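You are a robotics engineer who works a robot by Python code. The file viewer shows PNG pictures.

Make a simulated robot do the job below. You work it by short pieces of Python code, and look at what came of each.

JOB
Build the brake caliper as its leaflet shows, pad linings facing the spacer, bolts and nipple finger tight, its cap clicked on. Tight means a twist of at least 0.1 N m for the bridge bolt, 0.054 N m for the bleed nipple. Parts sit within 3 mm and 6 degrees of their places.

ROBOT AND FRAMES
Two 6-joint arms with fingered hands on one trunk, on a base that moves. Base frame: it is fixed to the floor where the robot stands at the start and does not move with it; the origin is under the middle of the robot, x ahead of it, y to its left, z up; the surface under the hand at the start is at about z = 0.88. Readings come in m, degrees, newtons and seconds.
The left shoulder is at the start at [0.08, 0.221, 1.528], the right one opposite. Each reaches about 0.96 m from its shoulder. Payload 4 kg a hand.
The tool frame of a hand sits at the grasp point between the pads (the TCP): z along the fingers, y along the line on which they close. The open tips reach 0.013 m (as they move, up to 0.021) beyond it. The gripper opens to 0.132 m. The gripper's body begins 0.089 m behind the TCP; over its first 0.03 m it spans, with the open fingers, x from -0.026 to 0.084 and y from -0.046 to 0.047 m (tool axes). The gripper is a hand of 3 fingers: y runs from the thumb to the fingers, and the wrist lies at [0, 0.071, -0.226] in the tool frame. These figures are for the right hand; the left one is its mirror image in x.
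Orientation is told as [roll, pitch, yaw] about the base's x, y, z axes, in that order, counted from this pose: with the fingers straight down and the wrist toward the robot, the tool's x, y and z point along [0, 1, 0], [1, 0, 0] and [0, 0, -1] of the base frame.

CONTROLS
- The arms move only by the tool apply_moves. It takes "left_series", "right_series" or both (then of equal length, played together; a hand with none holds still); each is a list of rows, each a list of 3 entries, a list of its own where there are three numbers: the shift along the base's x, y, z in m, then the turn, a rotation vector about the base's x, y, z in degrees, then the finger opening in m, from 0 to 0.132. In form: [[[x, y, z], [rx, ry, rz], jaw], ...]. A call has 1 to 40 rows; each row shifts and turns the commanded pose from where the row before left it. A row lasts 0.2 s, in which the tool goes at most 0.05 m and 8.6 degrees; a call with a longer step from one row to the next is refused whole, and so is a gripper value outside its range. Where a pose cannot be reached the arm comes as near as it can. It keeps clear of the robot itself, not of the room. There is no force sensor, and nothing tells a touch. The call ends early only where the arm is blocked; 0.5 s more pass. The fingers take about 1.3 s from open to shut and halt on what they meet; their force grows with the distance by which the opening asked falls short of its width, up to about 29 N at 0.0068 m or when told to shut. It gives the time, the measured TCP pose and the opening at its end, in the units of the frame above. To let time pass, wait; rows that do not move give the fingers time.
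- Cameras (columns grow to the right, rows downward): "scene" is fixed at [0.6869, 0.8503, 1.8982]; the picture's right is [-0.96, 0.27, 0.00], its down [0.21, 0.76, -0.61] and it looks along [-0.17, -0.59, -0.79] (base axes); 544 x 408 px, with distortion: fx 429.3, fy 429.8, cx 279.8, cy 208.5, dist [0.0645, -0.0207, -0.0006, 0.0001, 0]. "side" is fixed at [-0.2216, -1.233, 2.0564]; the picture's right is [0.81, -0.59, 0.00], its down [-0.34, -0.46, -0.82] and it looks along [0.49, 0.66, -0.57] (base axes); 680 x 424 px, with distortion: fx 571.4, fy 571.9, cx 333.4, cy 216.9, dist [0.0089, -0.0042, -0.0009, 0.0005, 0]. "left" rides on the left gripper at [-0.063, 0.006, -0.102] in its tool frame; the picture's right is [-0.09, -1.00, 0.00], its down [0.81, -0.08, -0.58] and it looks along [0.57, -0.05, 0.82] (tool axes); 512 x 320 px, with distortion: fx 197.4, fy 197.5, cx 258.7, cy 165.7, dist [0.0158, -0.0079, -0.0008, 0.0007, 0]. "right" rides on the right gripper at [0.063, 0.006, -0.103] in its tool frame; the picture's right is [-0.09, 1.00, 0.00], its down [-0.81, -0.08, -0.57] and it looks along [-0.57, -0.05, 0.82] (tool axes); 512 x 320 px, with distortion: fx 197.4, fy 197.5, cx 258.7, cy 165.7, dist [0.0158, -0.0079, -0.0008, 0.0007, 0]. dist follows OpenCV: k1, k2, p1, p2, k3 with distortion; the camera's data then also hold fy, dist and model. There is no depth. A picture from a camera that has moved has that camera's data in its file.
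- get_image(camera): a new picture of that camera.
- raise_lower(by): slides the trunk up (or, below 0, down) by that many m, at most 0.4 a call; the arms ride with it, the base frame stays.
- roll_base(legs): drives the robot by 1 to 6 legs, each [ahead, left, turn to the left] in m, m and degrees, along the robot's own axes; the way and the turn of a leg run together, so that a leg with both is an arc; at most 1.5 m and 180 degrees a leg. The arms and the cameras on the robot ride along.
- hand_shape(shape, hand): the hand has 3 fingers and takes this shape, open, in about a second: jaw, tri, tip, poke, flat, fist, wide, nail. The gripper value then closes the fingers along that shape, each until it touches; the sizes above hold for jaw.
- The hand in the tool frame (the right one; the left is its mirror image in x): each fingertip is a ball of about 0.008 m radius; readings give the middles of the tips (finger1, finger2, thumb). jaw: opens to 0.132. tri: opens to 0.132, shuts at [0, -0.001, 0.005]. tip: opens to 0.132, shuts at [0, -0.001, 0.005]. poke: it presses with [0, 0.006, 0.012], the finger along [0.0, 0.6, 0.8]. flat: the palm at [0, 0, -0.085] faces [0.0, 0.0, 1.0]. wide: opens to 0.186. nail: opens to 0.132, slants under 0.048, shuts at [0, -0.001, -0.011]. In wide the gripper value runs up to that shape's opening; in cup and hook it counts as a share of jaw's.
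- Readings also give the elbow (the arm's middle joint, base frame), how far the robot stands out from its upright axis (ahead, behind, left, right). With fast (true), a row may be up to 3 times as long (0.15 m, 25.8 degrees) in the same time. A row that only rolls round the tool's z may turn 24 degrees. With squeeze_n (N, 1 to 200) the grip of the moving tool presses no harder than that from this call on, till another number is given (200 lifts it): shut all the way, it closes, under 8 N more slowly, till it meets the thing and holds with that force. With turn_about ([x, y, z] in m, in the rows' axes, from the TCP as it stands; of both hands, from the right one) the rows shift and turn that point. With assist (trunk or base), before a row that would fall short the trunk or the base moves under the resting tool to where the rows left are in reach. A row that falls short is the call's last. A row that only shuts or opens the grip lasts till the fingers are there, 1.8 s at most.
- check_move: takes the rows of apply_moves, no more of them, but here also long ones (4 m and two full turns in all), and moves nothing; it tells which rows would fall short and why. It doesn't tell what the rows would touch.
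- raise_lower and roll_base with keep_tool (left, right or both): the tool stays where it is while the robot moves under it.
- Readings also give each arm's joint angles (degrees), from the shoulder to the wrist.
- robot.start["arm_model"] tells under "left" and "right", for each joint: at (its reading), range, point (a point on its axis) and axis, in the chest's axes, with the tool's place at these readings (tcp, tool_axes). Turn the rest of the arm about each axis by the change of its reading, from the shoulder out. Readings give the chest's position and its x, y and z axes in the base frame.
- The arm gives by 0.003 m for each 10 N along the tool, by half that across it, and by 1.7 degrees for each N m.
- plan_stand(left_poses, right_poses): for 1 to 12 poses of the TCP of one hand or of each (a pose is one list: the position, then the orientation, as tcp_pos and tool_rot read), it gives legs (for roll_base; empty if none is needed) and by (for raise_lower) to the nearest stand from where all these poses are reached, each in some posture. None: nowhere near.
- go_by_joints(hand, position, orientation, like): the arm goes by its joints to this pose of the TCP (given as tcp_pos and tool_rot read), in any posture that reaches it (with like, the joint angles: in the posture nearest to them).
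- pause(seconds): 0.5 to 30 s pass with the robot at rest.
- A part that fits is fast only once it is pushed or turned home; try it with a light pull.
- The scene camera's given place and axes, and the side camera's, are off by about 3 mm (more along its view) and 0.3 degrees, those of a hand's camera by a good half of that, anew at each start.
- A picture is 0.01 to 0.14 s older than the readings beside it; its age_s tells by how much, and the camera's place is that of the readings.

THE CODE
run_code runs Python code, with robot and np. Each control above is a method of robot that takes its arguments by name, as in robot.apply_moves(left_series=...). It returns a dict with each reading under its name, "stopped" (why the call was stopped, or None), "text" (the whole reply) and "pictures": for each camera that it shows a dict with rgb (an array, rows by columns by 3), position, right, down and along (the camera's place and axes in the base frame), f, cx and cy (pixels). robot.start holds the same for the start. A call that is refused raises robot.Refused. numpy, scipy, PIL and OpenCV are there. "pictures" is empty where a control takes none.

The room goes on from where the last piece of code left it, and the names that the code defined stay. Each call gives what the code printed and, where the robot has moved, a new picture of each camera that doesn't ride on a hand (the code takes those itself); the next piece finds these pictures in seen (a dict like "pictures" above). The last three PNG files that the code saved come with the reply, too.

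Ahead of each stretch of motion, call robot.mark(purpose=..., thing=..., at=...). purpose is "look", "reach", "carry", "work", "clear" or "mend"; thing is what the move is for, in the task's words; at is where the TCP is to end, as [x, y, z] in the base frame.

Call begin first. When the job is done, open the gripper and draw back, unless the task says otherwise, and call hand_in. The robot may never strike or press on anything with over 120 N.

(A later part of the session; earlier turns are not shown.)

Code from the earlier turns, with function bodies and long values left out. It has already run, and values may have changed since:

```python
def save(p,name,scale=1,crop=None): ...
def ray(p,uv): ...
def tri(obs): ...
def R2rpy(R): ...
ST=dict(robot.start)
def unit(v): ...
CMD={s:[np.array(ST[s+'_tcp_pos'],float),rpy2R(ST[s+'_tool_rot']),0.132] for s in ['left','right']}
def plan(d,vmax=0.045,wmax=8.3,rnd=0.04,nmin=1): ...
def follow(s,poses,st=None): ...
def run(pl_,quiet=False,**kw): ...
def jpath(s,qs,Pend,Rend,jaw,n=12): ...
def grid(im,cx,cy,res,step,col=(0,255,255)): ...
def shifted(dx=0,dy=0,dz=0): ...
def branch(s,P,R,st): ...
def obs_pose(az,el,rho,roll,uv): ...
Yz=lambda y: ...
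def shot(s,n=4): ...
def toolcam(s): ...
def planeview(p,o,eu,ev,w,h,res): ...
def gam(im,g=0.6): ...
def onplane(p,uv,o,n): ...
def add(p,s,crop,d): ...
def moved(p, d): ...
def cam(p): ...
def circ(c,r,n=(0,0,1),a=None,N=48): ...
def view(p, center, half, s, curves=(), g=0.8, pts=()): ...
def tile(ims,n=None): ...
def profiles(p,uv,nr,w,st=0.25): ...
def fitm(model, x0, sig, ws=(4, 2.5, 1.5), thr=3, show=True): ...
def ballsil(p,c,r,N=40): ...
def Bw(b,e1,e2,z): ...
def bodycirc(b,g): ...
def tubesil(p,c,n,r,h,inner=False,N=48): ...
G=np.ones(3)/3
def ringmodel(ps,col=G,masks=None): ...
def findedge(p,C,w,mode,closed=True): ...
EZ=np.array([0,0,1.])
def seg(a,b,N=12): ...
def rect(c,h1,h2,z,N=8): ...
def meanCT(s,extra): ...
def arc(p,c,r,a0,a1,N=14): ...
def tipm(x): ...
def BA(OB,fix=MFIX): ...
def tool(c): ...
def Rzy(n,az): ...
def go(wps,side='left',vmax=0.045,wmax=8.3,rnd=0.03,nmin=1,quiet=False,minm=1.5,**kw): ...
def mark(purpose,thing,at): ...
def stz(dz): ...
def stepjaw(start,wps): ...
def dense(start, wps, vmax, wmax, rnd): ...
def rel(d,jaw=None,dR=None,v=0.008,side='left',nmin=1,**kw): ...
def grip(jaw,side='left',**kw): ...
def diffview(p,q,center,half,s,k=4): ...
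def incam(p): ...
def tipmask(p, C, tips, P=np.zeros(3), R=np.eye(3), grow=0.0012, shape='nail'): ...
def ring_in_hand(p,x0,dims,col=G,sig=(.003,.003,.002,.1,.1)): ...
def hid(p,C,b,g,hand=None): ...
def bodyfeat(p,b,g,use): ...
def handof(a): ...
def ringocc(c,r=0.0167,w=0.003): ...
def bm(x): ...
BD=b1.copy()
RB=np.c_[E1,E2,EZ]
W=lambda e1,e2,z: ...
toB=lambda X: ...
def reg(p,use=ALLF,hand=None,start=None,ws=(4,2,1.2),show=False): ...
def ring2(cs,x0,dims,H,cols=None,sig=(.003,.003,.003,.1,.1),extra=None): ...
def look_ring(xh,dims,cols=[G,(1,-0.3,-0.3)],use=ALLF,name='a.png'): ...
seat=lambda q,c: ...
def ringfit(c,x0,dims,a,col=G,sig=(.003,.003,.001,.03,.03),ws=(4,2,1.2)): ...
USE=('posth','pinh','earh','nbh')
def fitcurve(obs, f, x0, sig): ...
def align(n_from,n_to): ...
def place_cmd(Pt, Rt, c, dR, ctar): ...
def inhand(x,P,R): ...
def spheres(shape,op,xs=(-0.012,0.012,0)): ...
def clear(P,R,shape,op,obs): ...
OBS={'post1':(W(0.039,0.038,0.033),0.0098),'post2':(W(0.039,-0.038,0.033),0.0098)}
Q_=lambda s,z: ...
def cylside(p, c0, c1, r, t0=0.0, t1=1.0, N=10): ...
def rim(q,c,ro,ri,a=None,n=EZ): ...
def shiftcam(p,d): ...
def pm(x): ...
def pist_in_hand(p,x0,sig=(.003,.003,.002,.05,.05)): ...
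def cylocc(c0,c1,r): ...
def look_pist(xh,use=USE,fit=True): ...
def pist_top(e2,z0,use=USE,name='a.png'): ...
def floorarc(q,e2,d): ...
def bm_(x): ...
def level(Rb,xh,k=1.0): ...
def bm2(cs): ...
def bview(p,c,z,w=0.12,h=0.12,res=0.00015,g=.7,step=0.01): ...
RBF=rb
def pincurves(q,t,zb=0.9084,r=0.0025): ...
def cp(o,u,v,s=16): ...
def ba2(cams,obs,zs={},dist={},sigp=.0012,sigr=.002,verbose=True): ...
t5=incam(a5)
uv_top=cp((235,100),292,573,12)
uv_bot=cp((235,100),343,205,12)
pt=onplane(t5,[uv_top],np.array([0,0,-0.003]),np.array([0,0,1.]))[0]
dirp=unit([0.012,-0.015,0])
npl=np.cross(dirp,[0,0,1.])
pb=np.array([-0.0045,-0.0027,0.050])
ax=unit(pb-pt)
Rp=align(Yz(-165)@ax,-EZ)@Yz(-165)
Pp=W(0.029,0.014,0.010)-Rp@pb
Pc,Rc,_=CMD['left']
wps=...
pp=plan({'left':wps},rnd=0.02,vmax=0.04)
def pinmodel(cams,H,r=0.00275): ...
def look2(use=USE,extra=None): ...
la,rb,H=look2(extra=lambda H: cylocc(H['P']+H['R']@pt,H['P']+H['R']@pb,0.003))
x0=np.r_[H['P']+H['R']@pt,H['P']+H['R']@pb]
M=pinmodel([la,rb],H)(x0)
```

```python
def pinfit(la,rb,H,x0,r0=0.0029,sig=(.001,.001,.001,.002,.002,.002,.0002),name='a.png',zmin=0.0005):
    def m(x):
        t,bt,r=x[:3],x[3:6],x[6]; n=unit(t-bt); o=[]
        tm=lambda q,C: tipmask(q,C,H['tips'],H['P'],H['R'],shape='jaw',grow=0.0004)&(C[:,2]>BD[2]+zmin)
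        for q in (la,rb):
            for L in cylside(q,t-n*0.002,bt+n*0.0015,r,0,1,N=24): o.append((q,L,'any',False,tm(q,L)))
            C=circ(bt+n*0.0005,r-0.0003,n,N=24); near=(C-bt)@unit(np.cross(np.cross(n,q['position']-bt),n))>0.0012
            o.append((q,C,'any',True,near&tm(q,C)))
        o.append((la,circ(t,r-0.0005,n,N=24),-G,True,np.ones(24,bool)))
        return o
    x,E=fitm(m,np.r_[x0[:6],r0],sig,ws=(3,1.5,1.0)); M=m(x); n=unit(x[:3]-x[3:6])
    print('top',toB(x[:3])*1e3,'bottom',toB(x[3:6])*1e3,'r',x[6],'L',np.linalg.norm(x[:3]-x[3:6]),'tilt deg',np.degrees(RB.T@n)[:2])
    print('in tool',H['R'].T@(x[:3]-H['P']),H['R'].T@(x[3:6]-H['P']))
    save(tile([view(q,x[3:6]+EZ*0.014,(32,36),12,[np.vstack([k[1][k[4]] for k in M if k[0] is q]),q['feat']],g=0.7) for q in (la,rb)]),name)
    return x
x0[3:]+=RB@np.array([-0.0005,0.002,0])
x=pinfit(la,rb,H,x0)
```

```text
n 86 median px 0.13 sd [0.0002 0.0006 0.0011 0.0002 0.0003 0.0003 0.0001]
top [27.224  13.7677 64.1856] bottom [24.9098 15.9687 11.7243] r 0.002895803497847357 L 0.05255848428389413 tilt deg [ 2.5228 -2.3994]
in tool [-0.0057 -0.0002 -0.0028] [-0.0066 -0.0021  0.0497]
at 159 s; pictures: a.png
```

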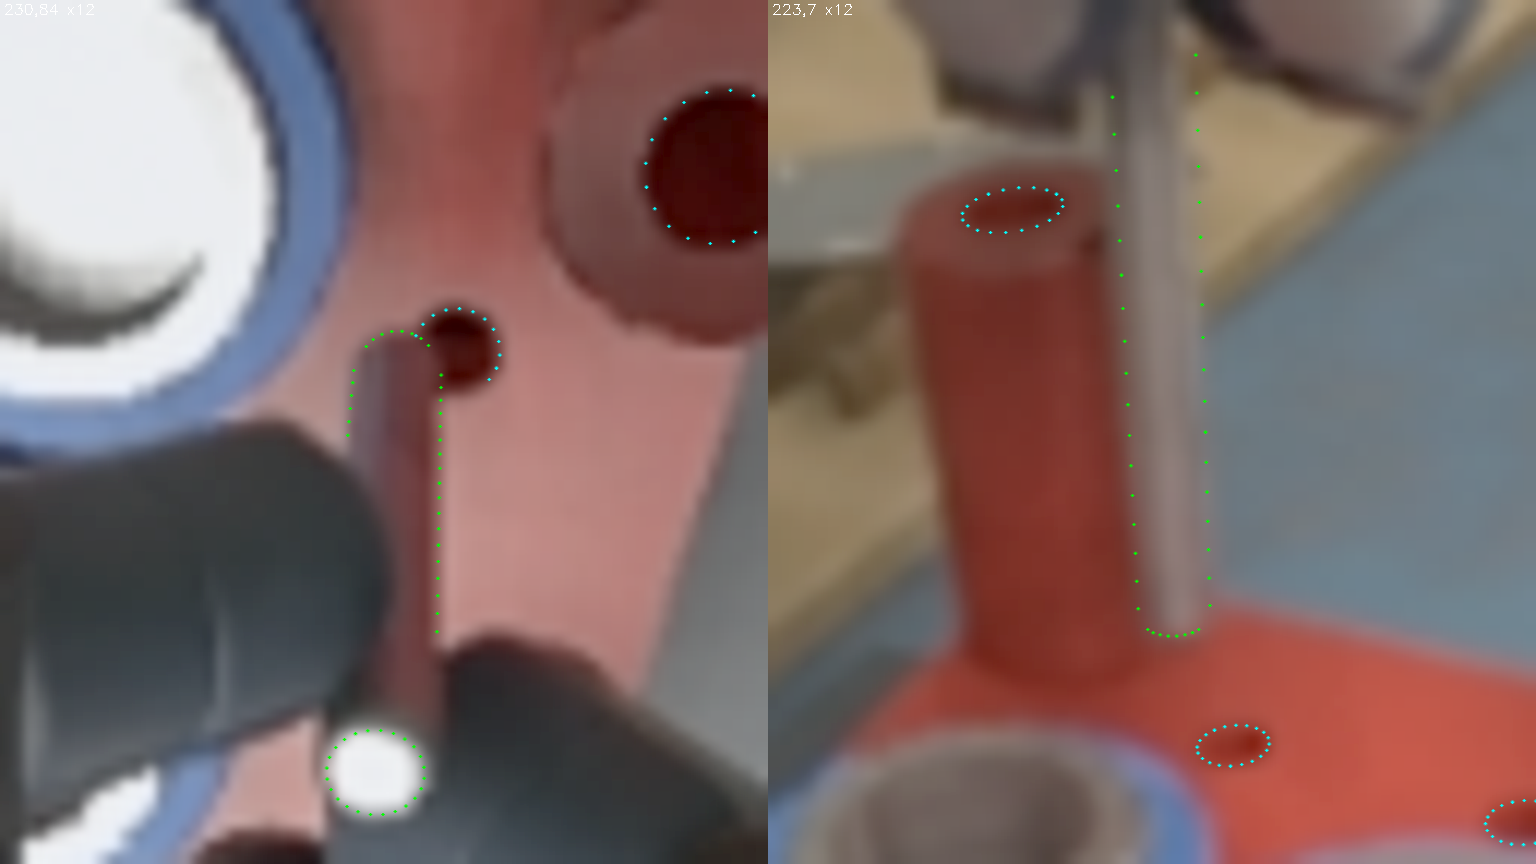

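```python
print(H['tips'])
n=unit(x[:3]-x[3:6]); dR=align(n,EZ); Pn,Rn=place_cmd(H['P'],H['R'],x[3:6],dR,W(0.029,0.014,0.0028))
pt=H['R'].T@(x[:3]-H['P']); pb=H['R'].T@(x[3:6]-H['P'])
go([(Pn,Rn,0,0.004)],nmin=3)
def lookpin(pt,pb,**kw):
    la,rb,H=look2(extra=lambda H: cylocc(H['P']+H['R']@pt,H['P']+H['R']@pb,0.003)); print(H['tips'])
    x=pinfit(la,rb,H,np.r_[H['P']+H['R']@pt,H['P']+H['R']@pb],**kw); return x,H,la,rb
x,H,la,rb=lookpin(pt,pb)
```

```text
[[-0.0117, 0.0067, 0.0052], [0.0124, 0.0037, 0.0031], [0.0009, -0.0072, 0.0048]]
left pos [ 0.6174 -0.0505  0.983 ] rot [0.9, -1.7, -164.5] err mm [-1.3  0.3  2.1] deg [ 0.  -0.1  0.6] open 0.0004 q [-34.5, 23.2, 0.0, 95.1, -27.8, -90.6, -137.0] t 160.0
[[-0.0117, 0.0067, 0.0052], [0.0124, 0.0037, 0.0031], [0.0009, -0.0072, 0.0048]]
n 76 median px 0.12 sd [0.0003 0.0007 0.0013 0.0003 0.0004 0.0004 0.0001]
top [29.8007 15.2151 56.0845] bottom [30.0252 14.443   2.0354] r 0.0028408538081914655 L 0.05405503866567423 tilt deg [-0.238   0.8184]
in tool [-0.0063 -0.0002 -0.004 ] [-0.0064 -0.002   0.0501]
at 160 s; pictures: scene, side, a.png
```

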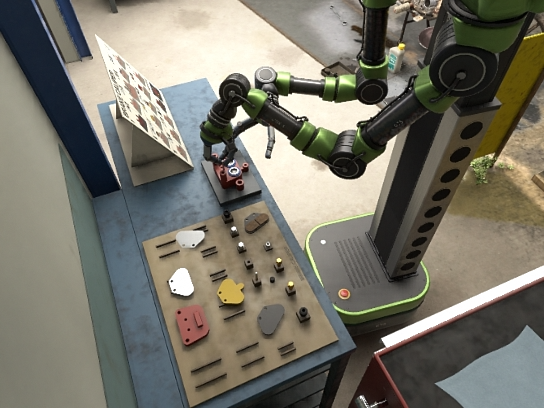

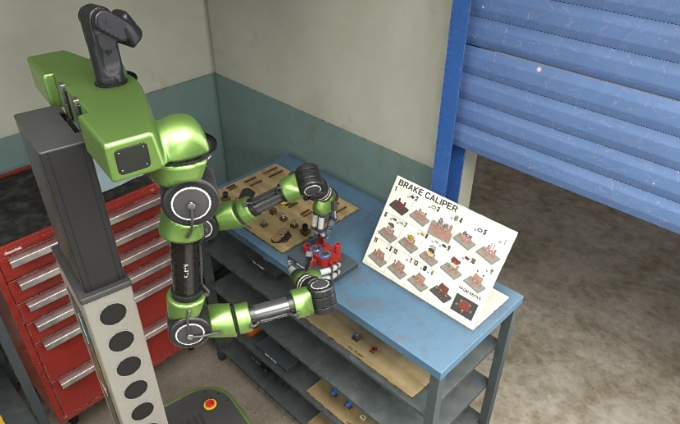

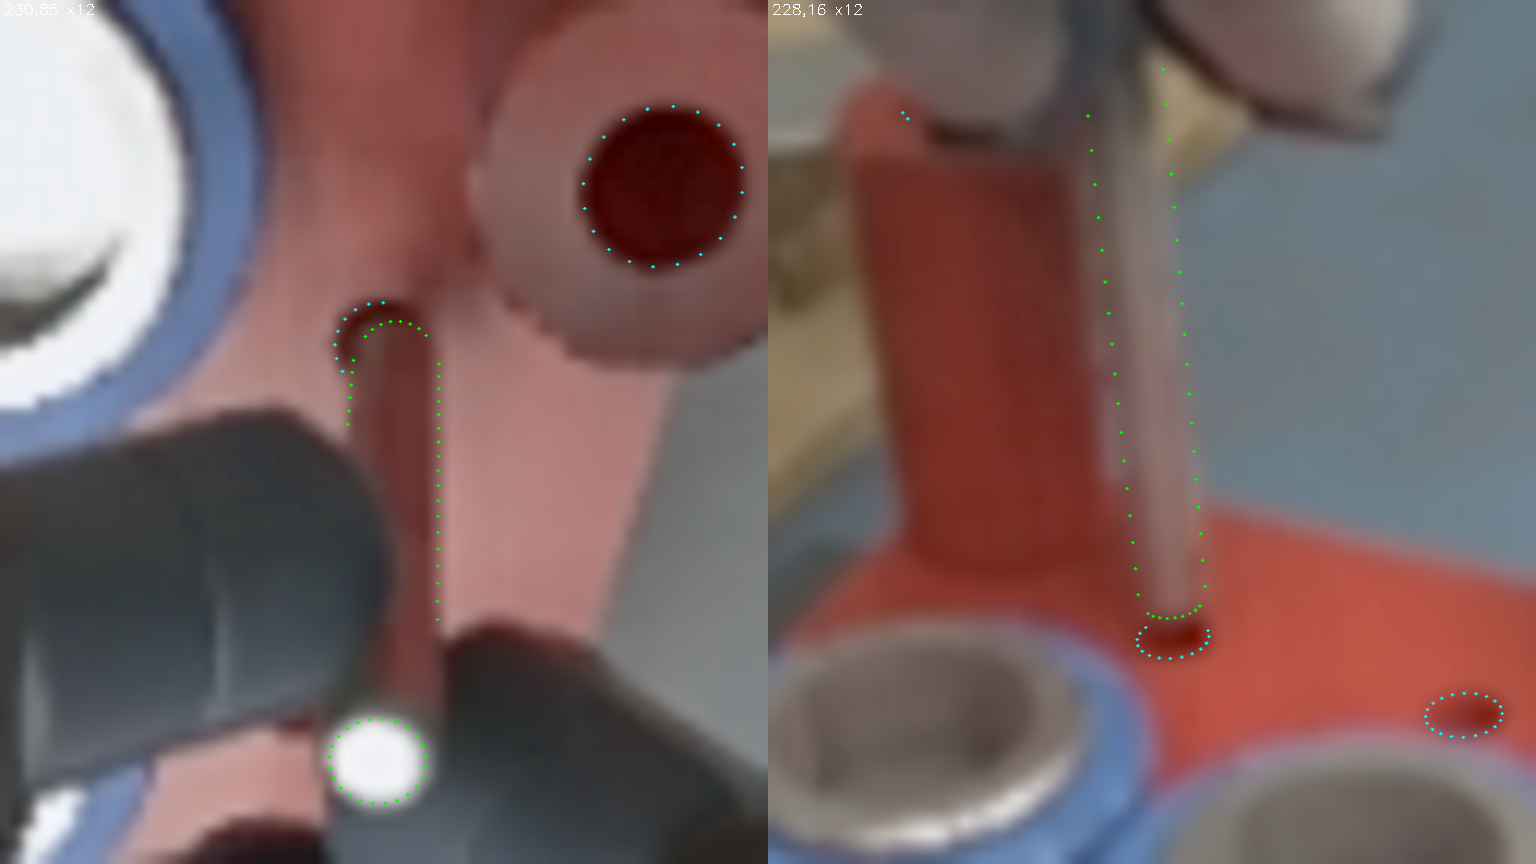

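```python
pt=H['R'].T@(x[:3]-H['P']); pb=H['R'].T@(x[3:6]-H['P'])
Pc,Rc,_=CMD['left']; d=RB@np.array([-0.001,-0.0004,0])
mark('work','steel pin',Pc+d-EZ*0.016)
go([(Pc+d-EZ*0.0004,Rc,0,0.001),(Pc+d-EZ*0.007,Rc,0,0.002)],rnd=0.0002)
x,H,la,rb=lookpin(pt,pb,sig=(.001,.001,.001,.001,.001,.0005,.0002))
```

```text
left pos [ 0.6151 -0.0517  0.9751] rot [0.9, -1.7, -164.5] err mm [-2.7 -0.4  1.2] deg [ 0.  -0.1  0.6] open 0.0004 q [-34.7, 22.6, 0.0, 94.8, -27.9, -89.9, -136.5] t 161.5
[[-0.0117, 0.0067, 0.0052], [0.0124, 0.0037, 0.0031], [0.0009, -0.0072, 0.0048]]
n 65 median px 0.17 sd [0.0004 0.0011 0.0019 0.0003 0.0007 0.001  0.0001]
top [27.3098 16.6632 52.5254] bottom [28.7372 13.6591 -4.5605] r 0.0028196243725169753 L 0.05718267505623377 tilt deg [-1.4302  3.0101]
in tool [-0.0081  0.0001 -0.007 ] [-0.0059 -0.0026  0.05  ]
at 162 s; pictures: scene, side, a.png
```

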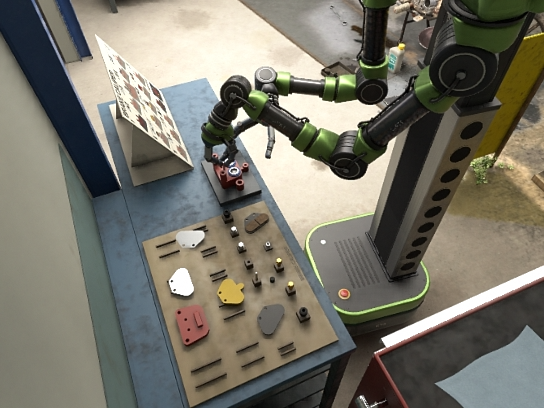

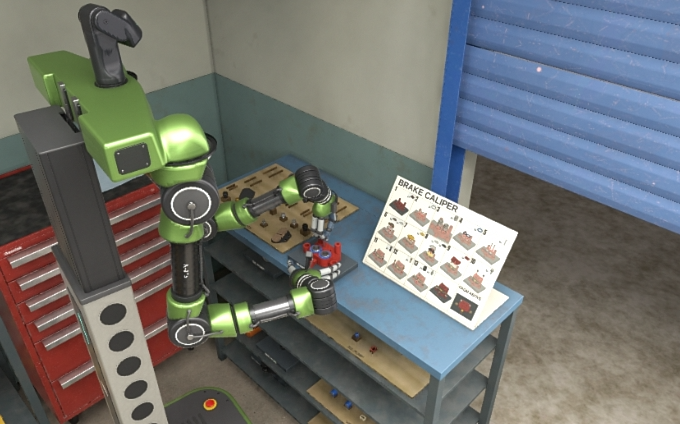

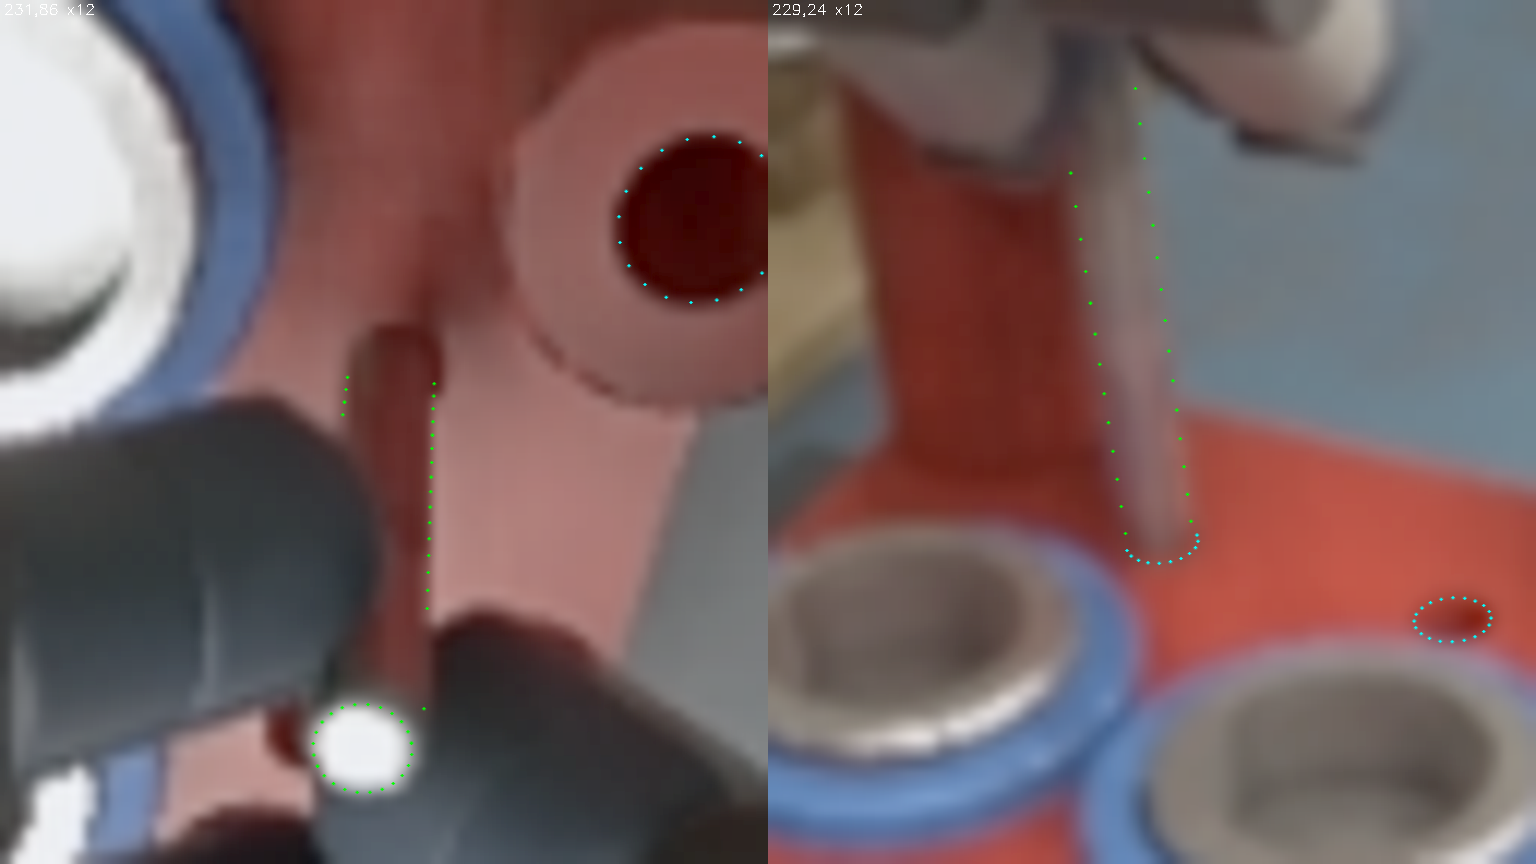

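```python
pt=np.array([-0.0061,-0.0002,-0.0035]); cur=toB(H['P']+H['R']@pt); print(cur*1e3)
def toppix(p,guess=(261.3,148.4),rad=6):
    f=p['f32'].mean(2); x0,y0=int(guess[0]),int(guess[1]); w=f[y0-rad:y0+rad+2,x0-rad:x0+rad+2]; m=np.clip((w-(w.max()*0.6+np.median(w)*0.4))/(w.max()*0.1),0,1)
    I,J=np.mgrid[:m.shape[0],:m.shape[1]]; return np.array([x0-rad+(J*m).sum()/m.sum(),y0-rad+(I*m).sum()/m.sum(),m.sum()])
print(toppix(la))
d=RB@np.r_[(np.array([0.029,0.014])-cur[:2])*0.7,-0.008]
rel(d,v=0.002)
la,rb,H=look2(extra=lambda H: cylocc(H['P']+H['R']@pt,H['P']+H['R']@pb,0.003)); print(H['tips'],toB(H['P']+H['R']@pt)*1e3,toppix(la))
save(tile([view(q,W(0.029,0.014,0.018),(36,36),12,[q['feat']],g=0.7) for q in (la,rb)]),'a.png')
```

```text
[27.7986 14.6346 49.0106]
[260.6851 147.8064  37.7713]
left pos [ 0.617  -0.0513  0.9676] rot [0.9, -1.6, -164.5] err mm [-1.7  0.3  1.7] deg [ 0.1 -0.2  0.6] open 0.0004 q [-34.7, 22.3, 0.0, 93.8, -28.0, -88.7, -135.9] t 162.8
[[-0.0117, 0.0067, 0.0052], [0.0124, 0.0037, 0.0031], [0.0009, -0.0072, 0.0048]] [28.4766 14.0526 40.9733] [261.0341 148.4492  36.8759]
at 163 s; pictures: scene, side, a.png
```

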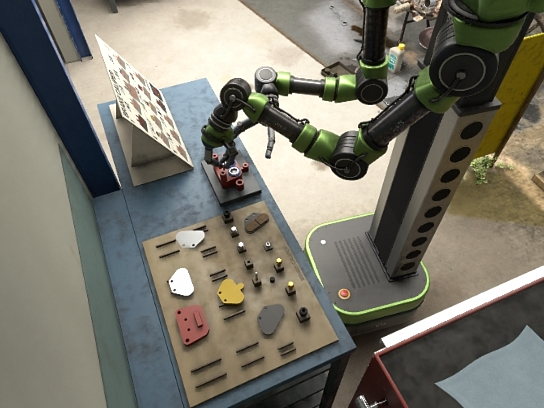

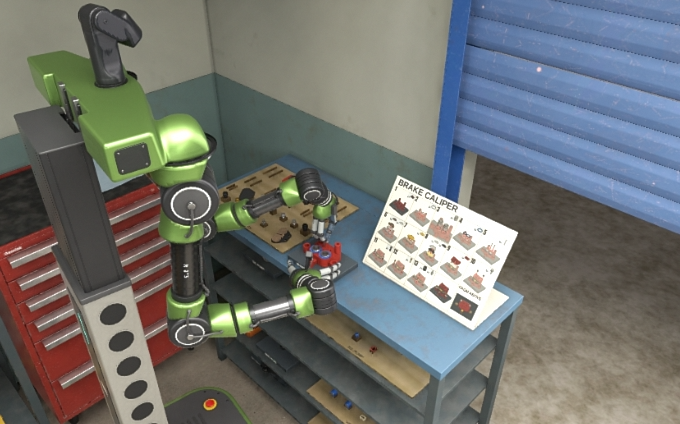

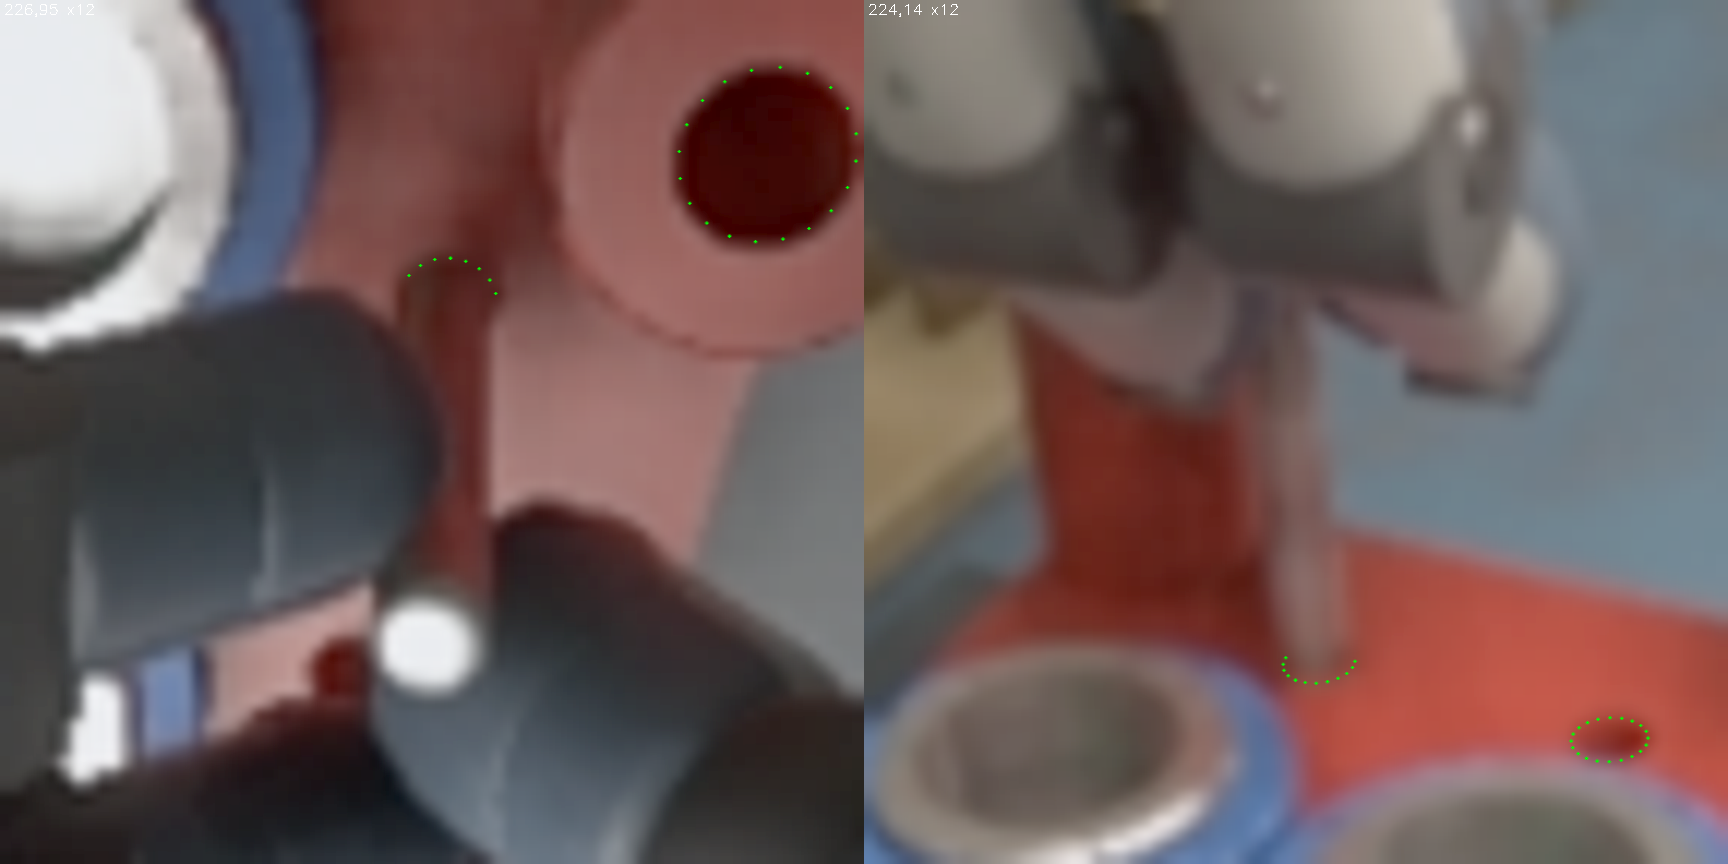

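```python
rel([0,0,-0.004],v=0.002)
la,rb,H=look2(extra=lambda H: cylocc(H['P']+H['R']@pt,H['P']+H['R']@pb,0.003)); print(H['tips'],toB(H['P']+H['R']@pt)*1e3,toppix(la,(261,150)))
uv=toppix(la,(261,150))[:2]
def onaxis(q,uv,o,n=EZ):
    v=ray(q,[uv])[0]; c=q['position']; s=np.linalg.lstsq(np.c_[v,-n],o-c,rcond=None)[0]; return s[1],(c+v*s[0]-o-n*s[1])*1e3
print(onaxis(la,uv,W(0.029,0.014,0)))
save(tile([view(q,W(0.029,0.014,0.018),(36,36),12,[q['feat']],g=0.7) for q in (la,rb)]),'a.png')
```

```text
left pos [ 0.6157 -0.0517  0.9659] rot [0.9, -1.6, -164.5] err mm [-3.  -0.1  4. ] deg [ 0.1 -0.2  0.6] open 0.0004 q [-34.7, 22.3, 0.0, 93.5, -28.0, -88.4, -135.7] t 163.5
[[-0.0115, 0.0057, 0.0043], [0.0124, 0.0037, 0.0031], [0.0009, -0.0072, 0.0048]] [28.6012 13.7265 39.3003] [262.7817 149.576   35.1114]
(np.float64(0.041432022730748926), array([0.6298, 0.2304, 0.    ]))
at 164 s; pictures: scene, side, a.png
```

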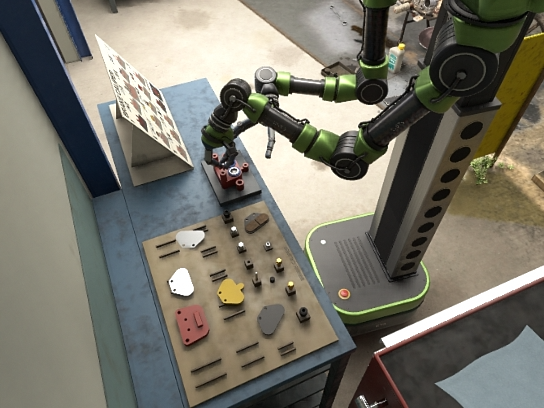

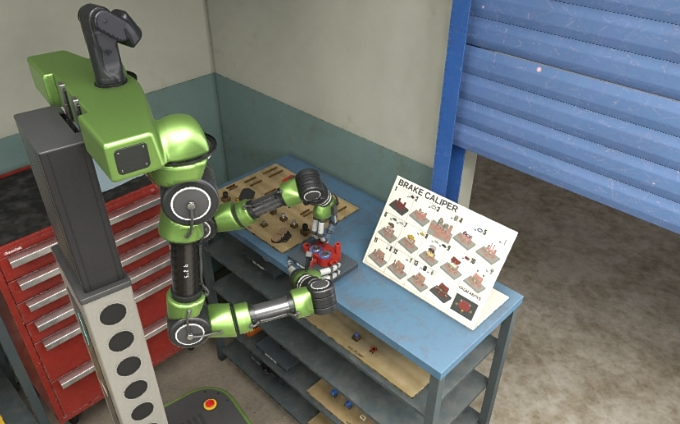

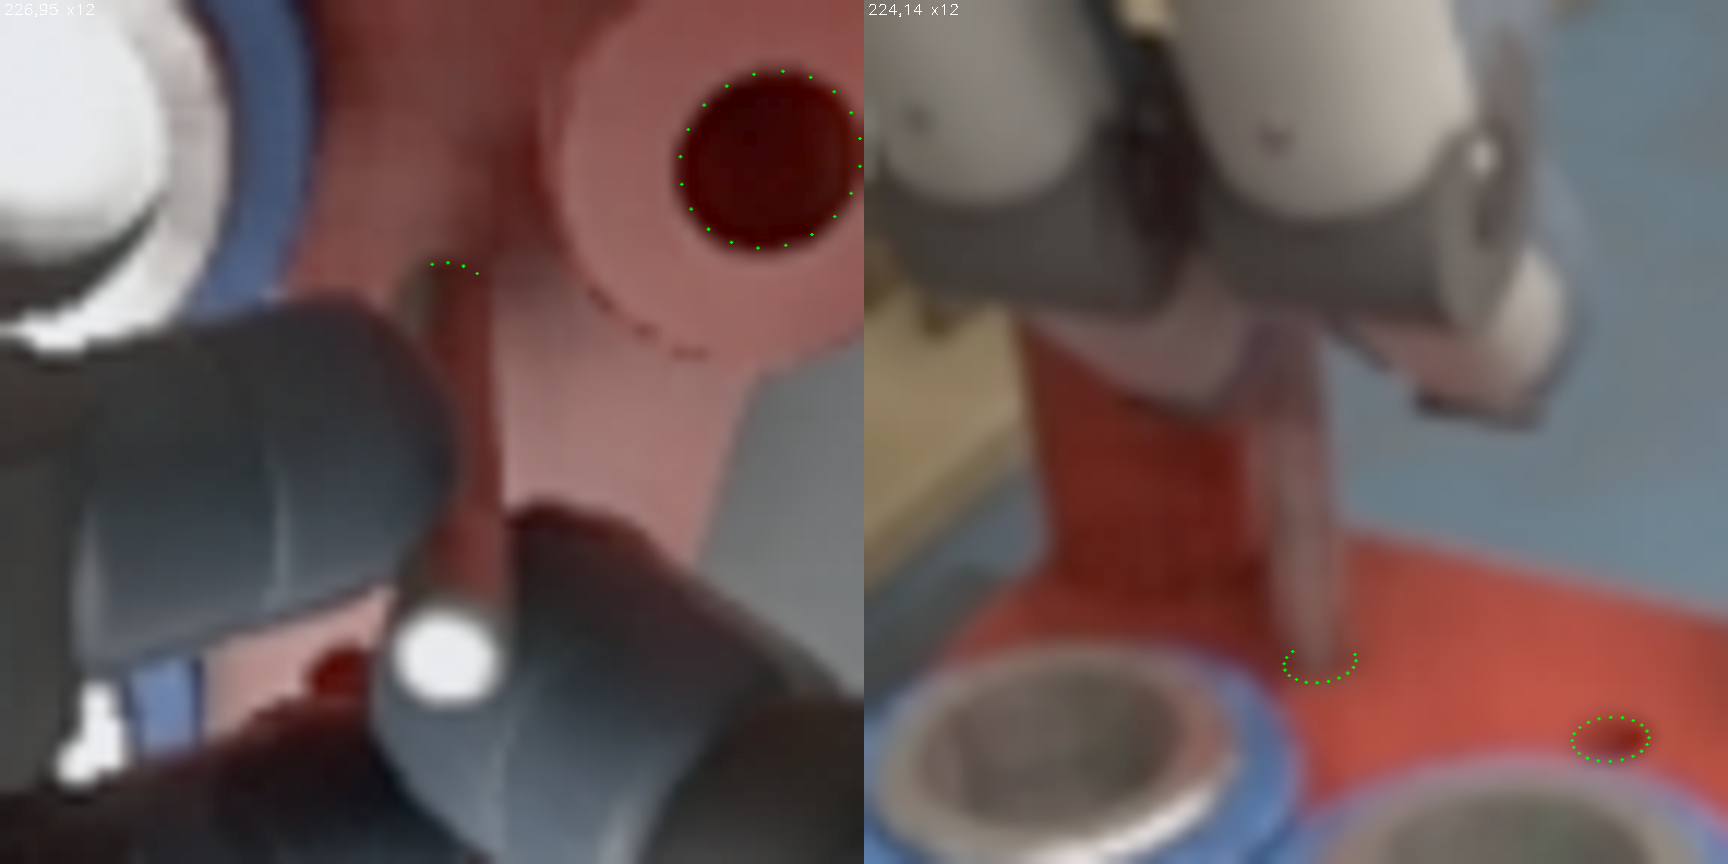

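```python
rel([0,0,-0.0035],v=0.002,squeeze_n=25)
la,rb,H=look2(extra=lambda H: cylocc(H['P']+H['R']@pt,H['P']+H['R']@pb,0.003)); uv=toppix(la,(262,151)); print(H['tips'],toB(H['P']+H['R']@pt)*1e3,uv)
print(onaxis(la,uv[:2],W(0.029,0.014,0)))
save(tile([view(q,W(0.029,0.014,0.018),(36,36),12,[q['feat']],g=0.7) for q in (la,rb)]),'a.png')
```

```text
left pos [ 0.6135 -0.0543  0.9614] rot [0.9, -1.7, -164.6] err mm [-5.2 -2.7  3. ] deg [ 0.  -0.1  0.5] open 0.0004 q [-34.8, 22.2, 0.0, 92.9, -27.9, -88.1, -135.3] t 164.5
[[-0.0118, 0.0028, 0.002], [0.0117, 0.0025, 0.0019], [0.0003, 0.0035, -0.0011]] [25.9753 12.132  34.9386] [258.5723 147.1533   7.7189]
(np.float64(0.036559043781731616), array([-4.4478, -1.4059, -0.    ]))
at 165 s; pictures: scene, side, a.png
```

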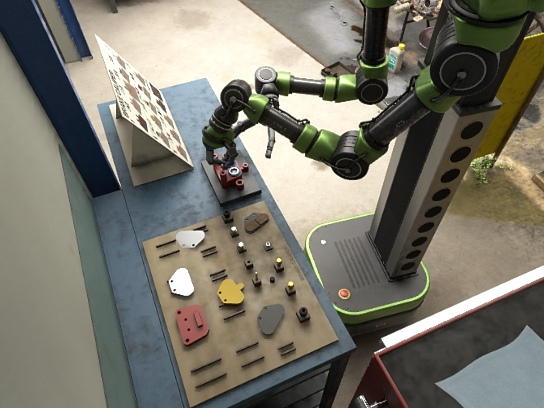

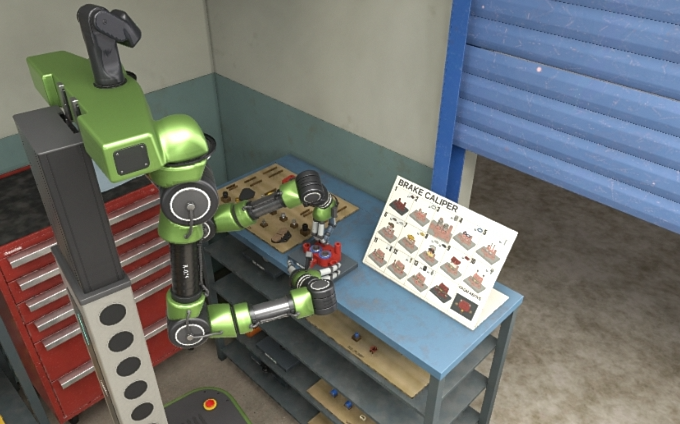

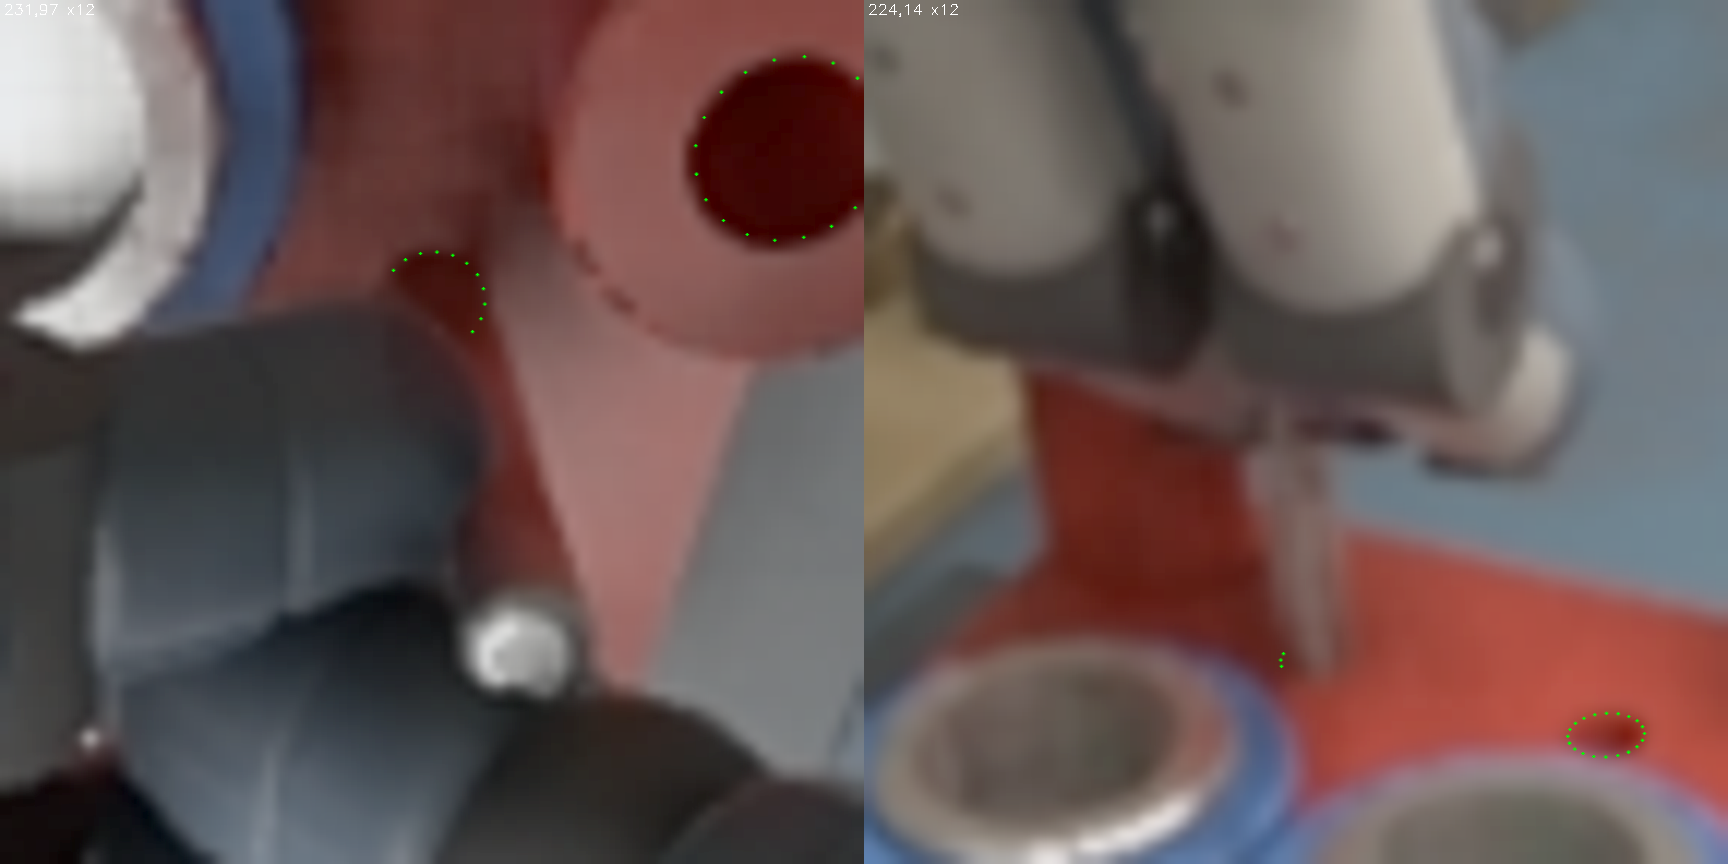

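```python
Pc,Rc,_=CMD['left']; mark('clear','steel pin',Pc+EZ*0.04)
d=Rc@np.array([0.0055,0.006,-0.002])
go([(Pc+d,Rc,0,0.004),(Pc+d+EZ*0.004,Rc,0.022,0.002),(Pc+d+EZ*0.035,Rc,0.022,0.012)],rnd=0.001,squeeze_n=6)
la,rb,H=look2(extra=lambda H: cylocc(W(0.029,0.014,0.042),W(0.029,0.014,0),0.003)); print(H['tips'])
x=pinfit(la,rb,H,np.r_[W(0.029,0.014,0.0415),W(0.029,0.014,-0.012)],sig=(.001,.001,.002,.0003,.0003,.0005,.0002))
```

```text
left pos [ 0.6127 -0.0571  0.9961] rot [0.8, -1.5, -164.6] err mm [-1.7  1.3  0.4] deg [ 0.2 -0.2  0.5] open 0.0216 q [-35.6, 23.9, 0.0, 96.4, -28.4, -92.8, -137.2] t 166.8
[[-0.0122, 0.0185, 0.0052], [0.0123, 0.019, 0.0052], [-0.0006, -0.0204, 0.0044]]
n 86 median px 0.20 sd [0.0003 0.0004 0.0013 0.0004 0.0005 0.001  0.0001]
top [30.8956 15.3486 39.3787] bottom [ 29.1082  13.9413 -12.002 ] r 0.0027156017576551 L 0.051431094172197975 tilt deg [1.9913 1.5677]
in tool [-0.0124 -0.0091  0.0264] [-0.012  -0.0087  0.0779]
at 167 s; pictures: scene, side, a.png
```

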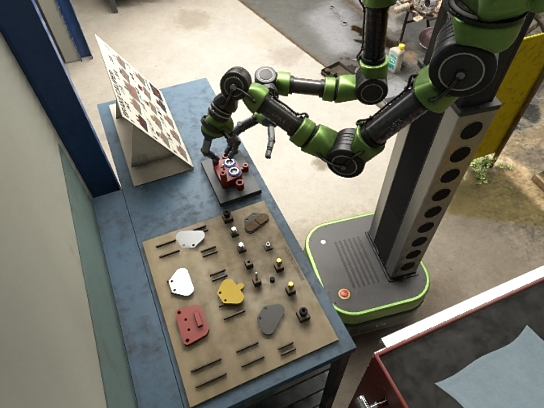

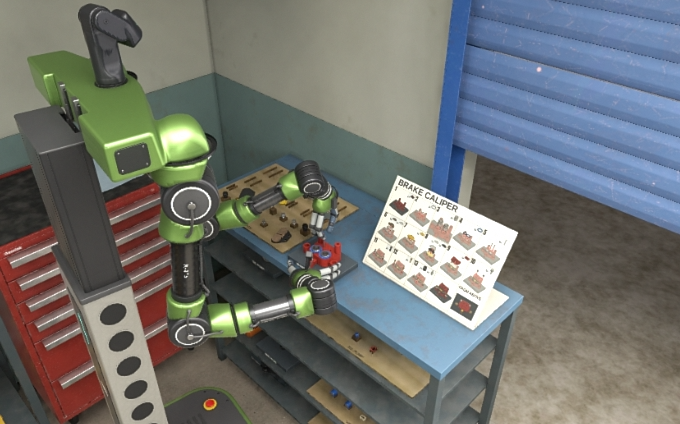

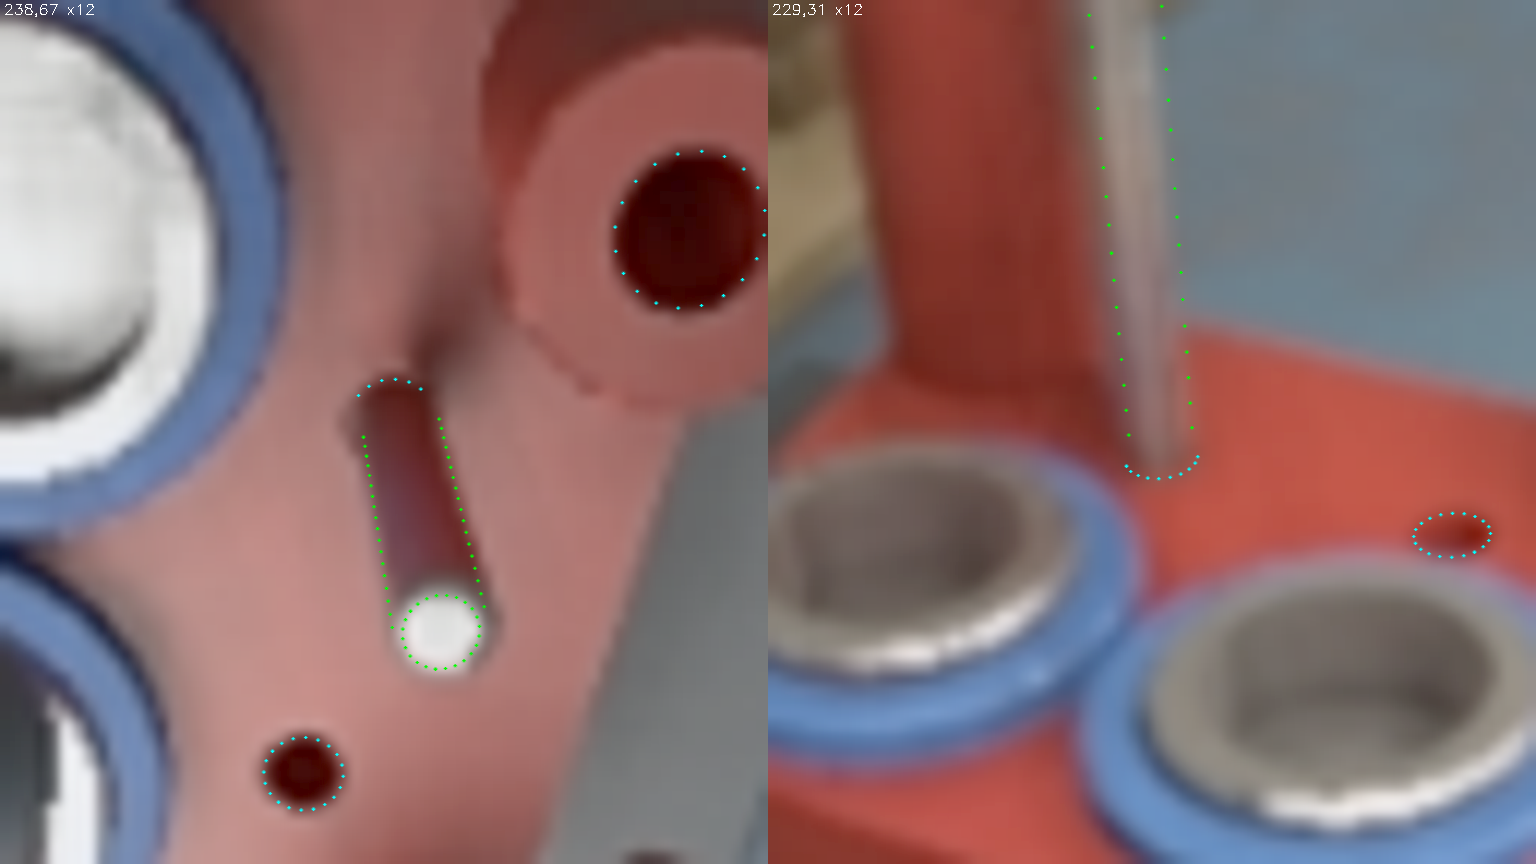

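```python
cs=[np.vstack([circ(W(0.029,0.014,z),0.00275,N=16) for z in (0.0,0.041)]),circ(x[:3],0.00275,N=16)]
save(tile([view(rb,W(0.029,0.014,0.025),(30,36),12,cs,g=0.7),view(la,W(0.029,0.014,0.02),(30,36),12,cs,g=0.7)]),'a.png')
```

```text
at 167 s; pictures: a.png
```

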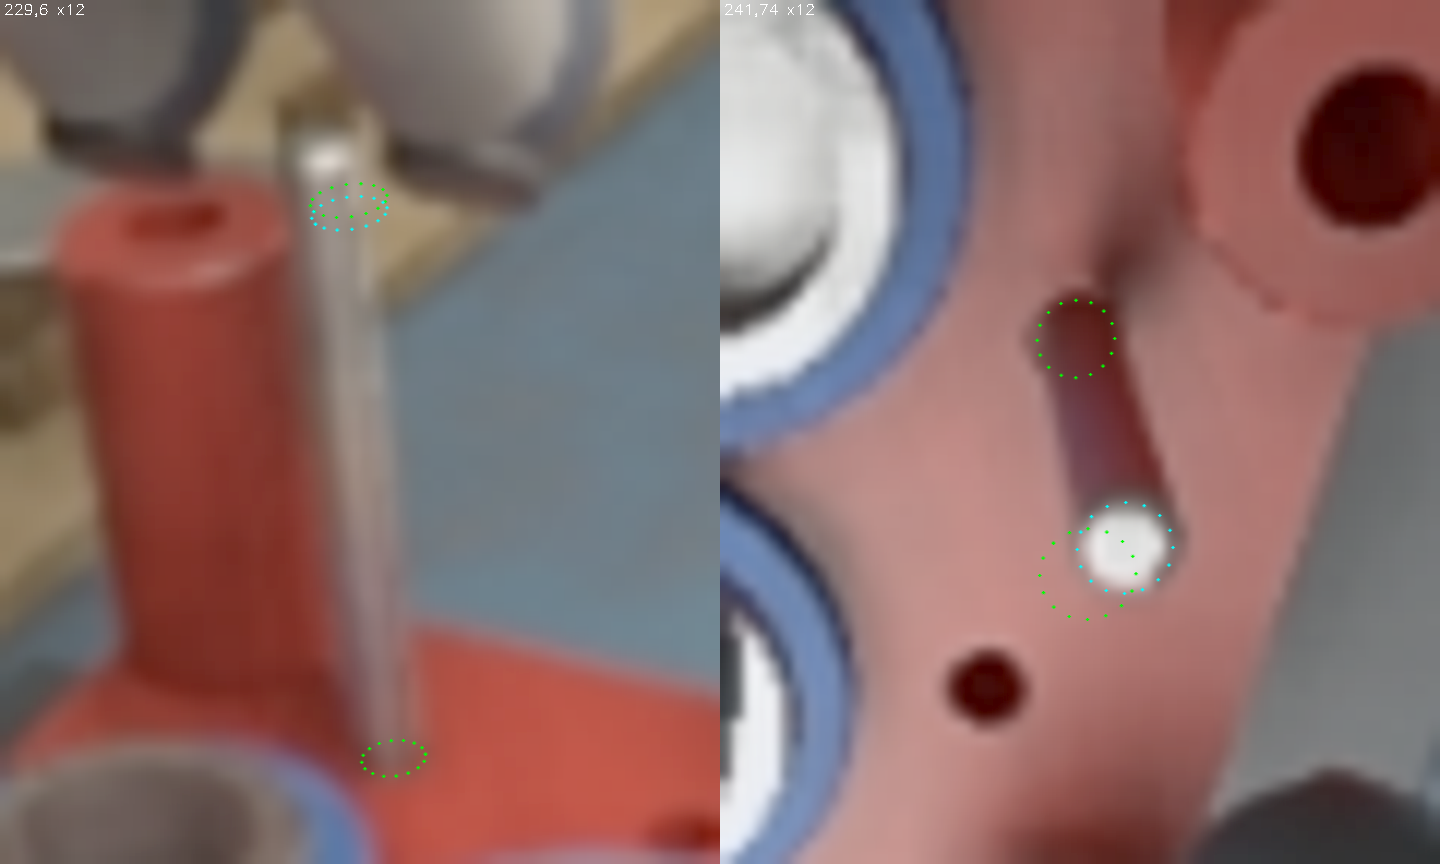

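```python
Xt,e=tri([(la,cp((241,74),403,548,12)),(rb,cp((229,6),326,142,12))]); print(toB(Xt)*1e3,e)
print(la['corr']*1e3,rb['corr']*1e3, np.linalg.norm(rb['position']-RBF['position'])*1e3)
rb2=dict(RBF,rgb=rb['rgb'],f32=rb['f32'])
Xt,e=tri([(la,cp((241,74),403,548,12)),(rb2,cp((229,6),326,142,12))]); print(toB(Xt)*1e3,e)
save(view(rb2,W(0.02,0.0,0.015),(70,45),9,[rb2['feat'],circ(Xt,0.00275,N=16)],g=0.8),'a.png')
```

```text
[30.3684 16.807  43.5982] [array([0.2, 0.4]), array([-0.3,  0.2])]
[-0.5999 -1.8125  0.7729 -1.4825  0.1355 -0.8284] [-0.4748  1.4503  0.1766  2.9239  0.0222 -2.4504] 1.2291485669026447
[30.1928 17.0795 43.8567] [array([0. , 0.1]), array([-0.1,  0. ])]
at 167 s; pictures: a.png
```

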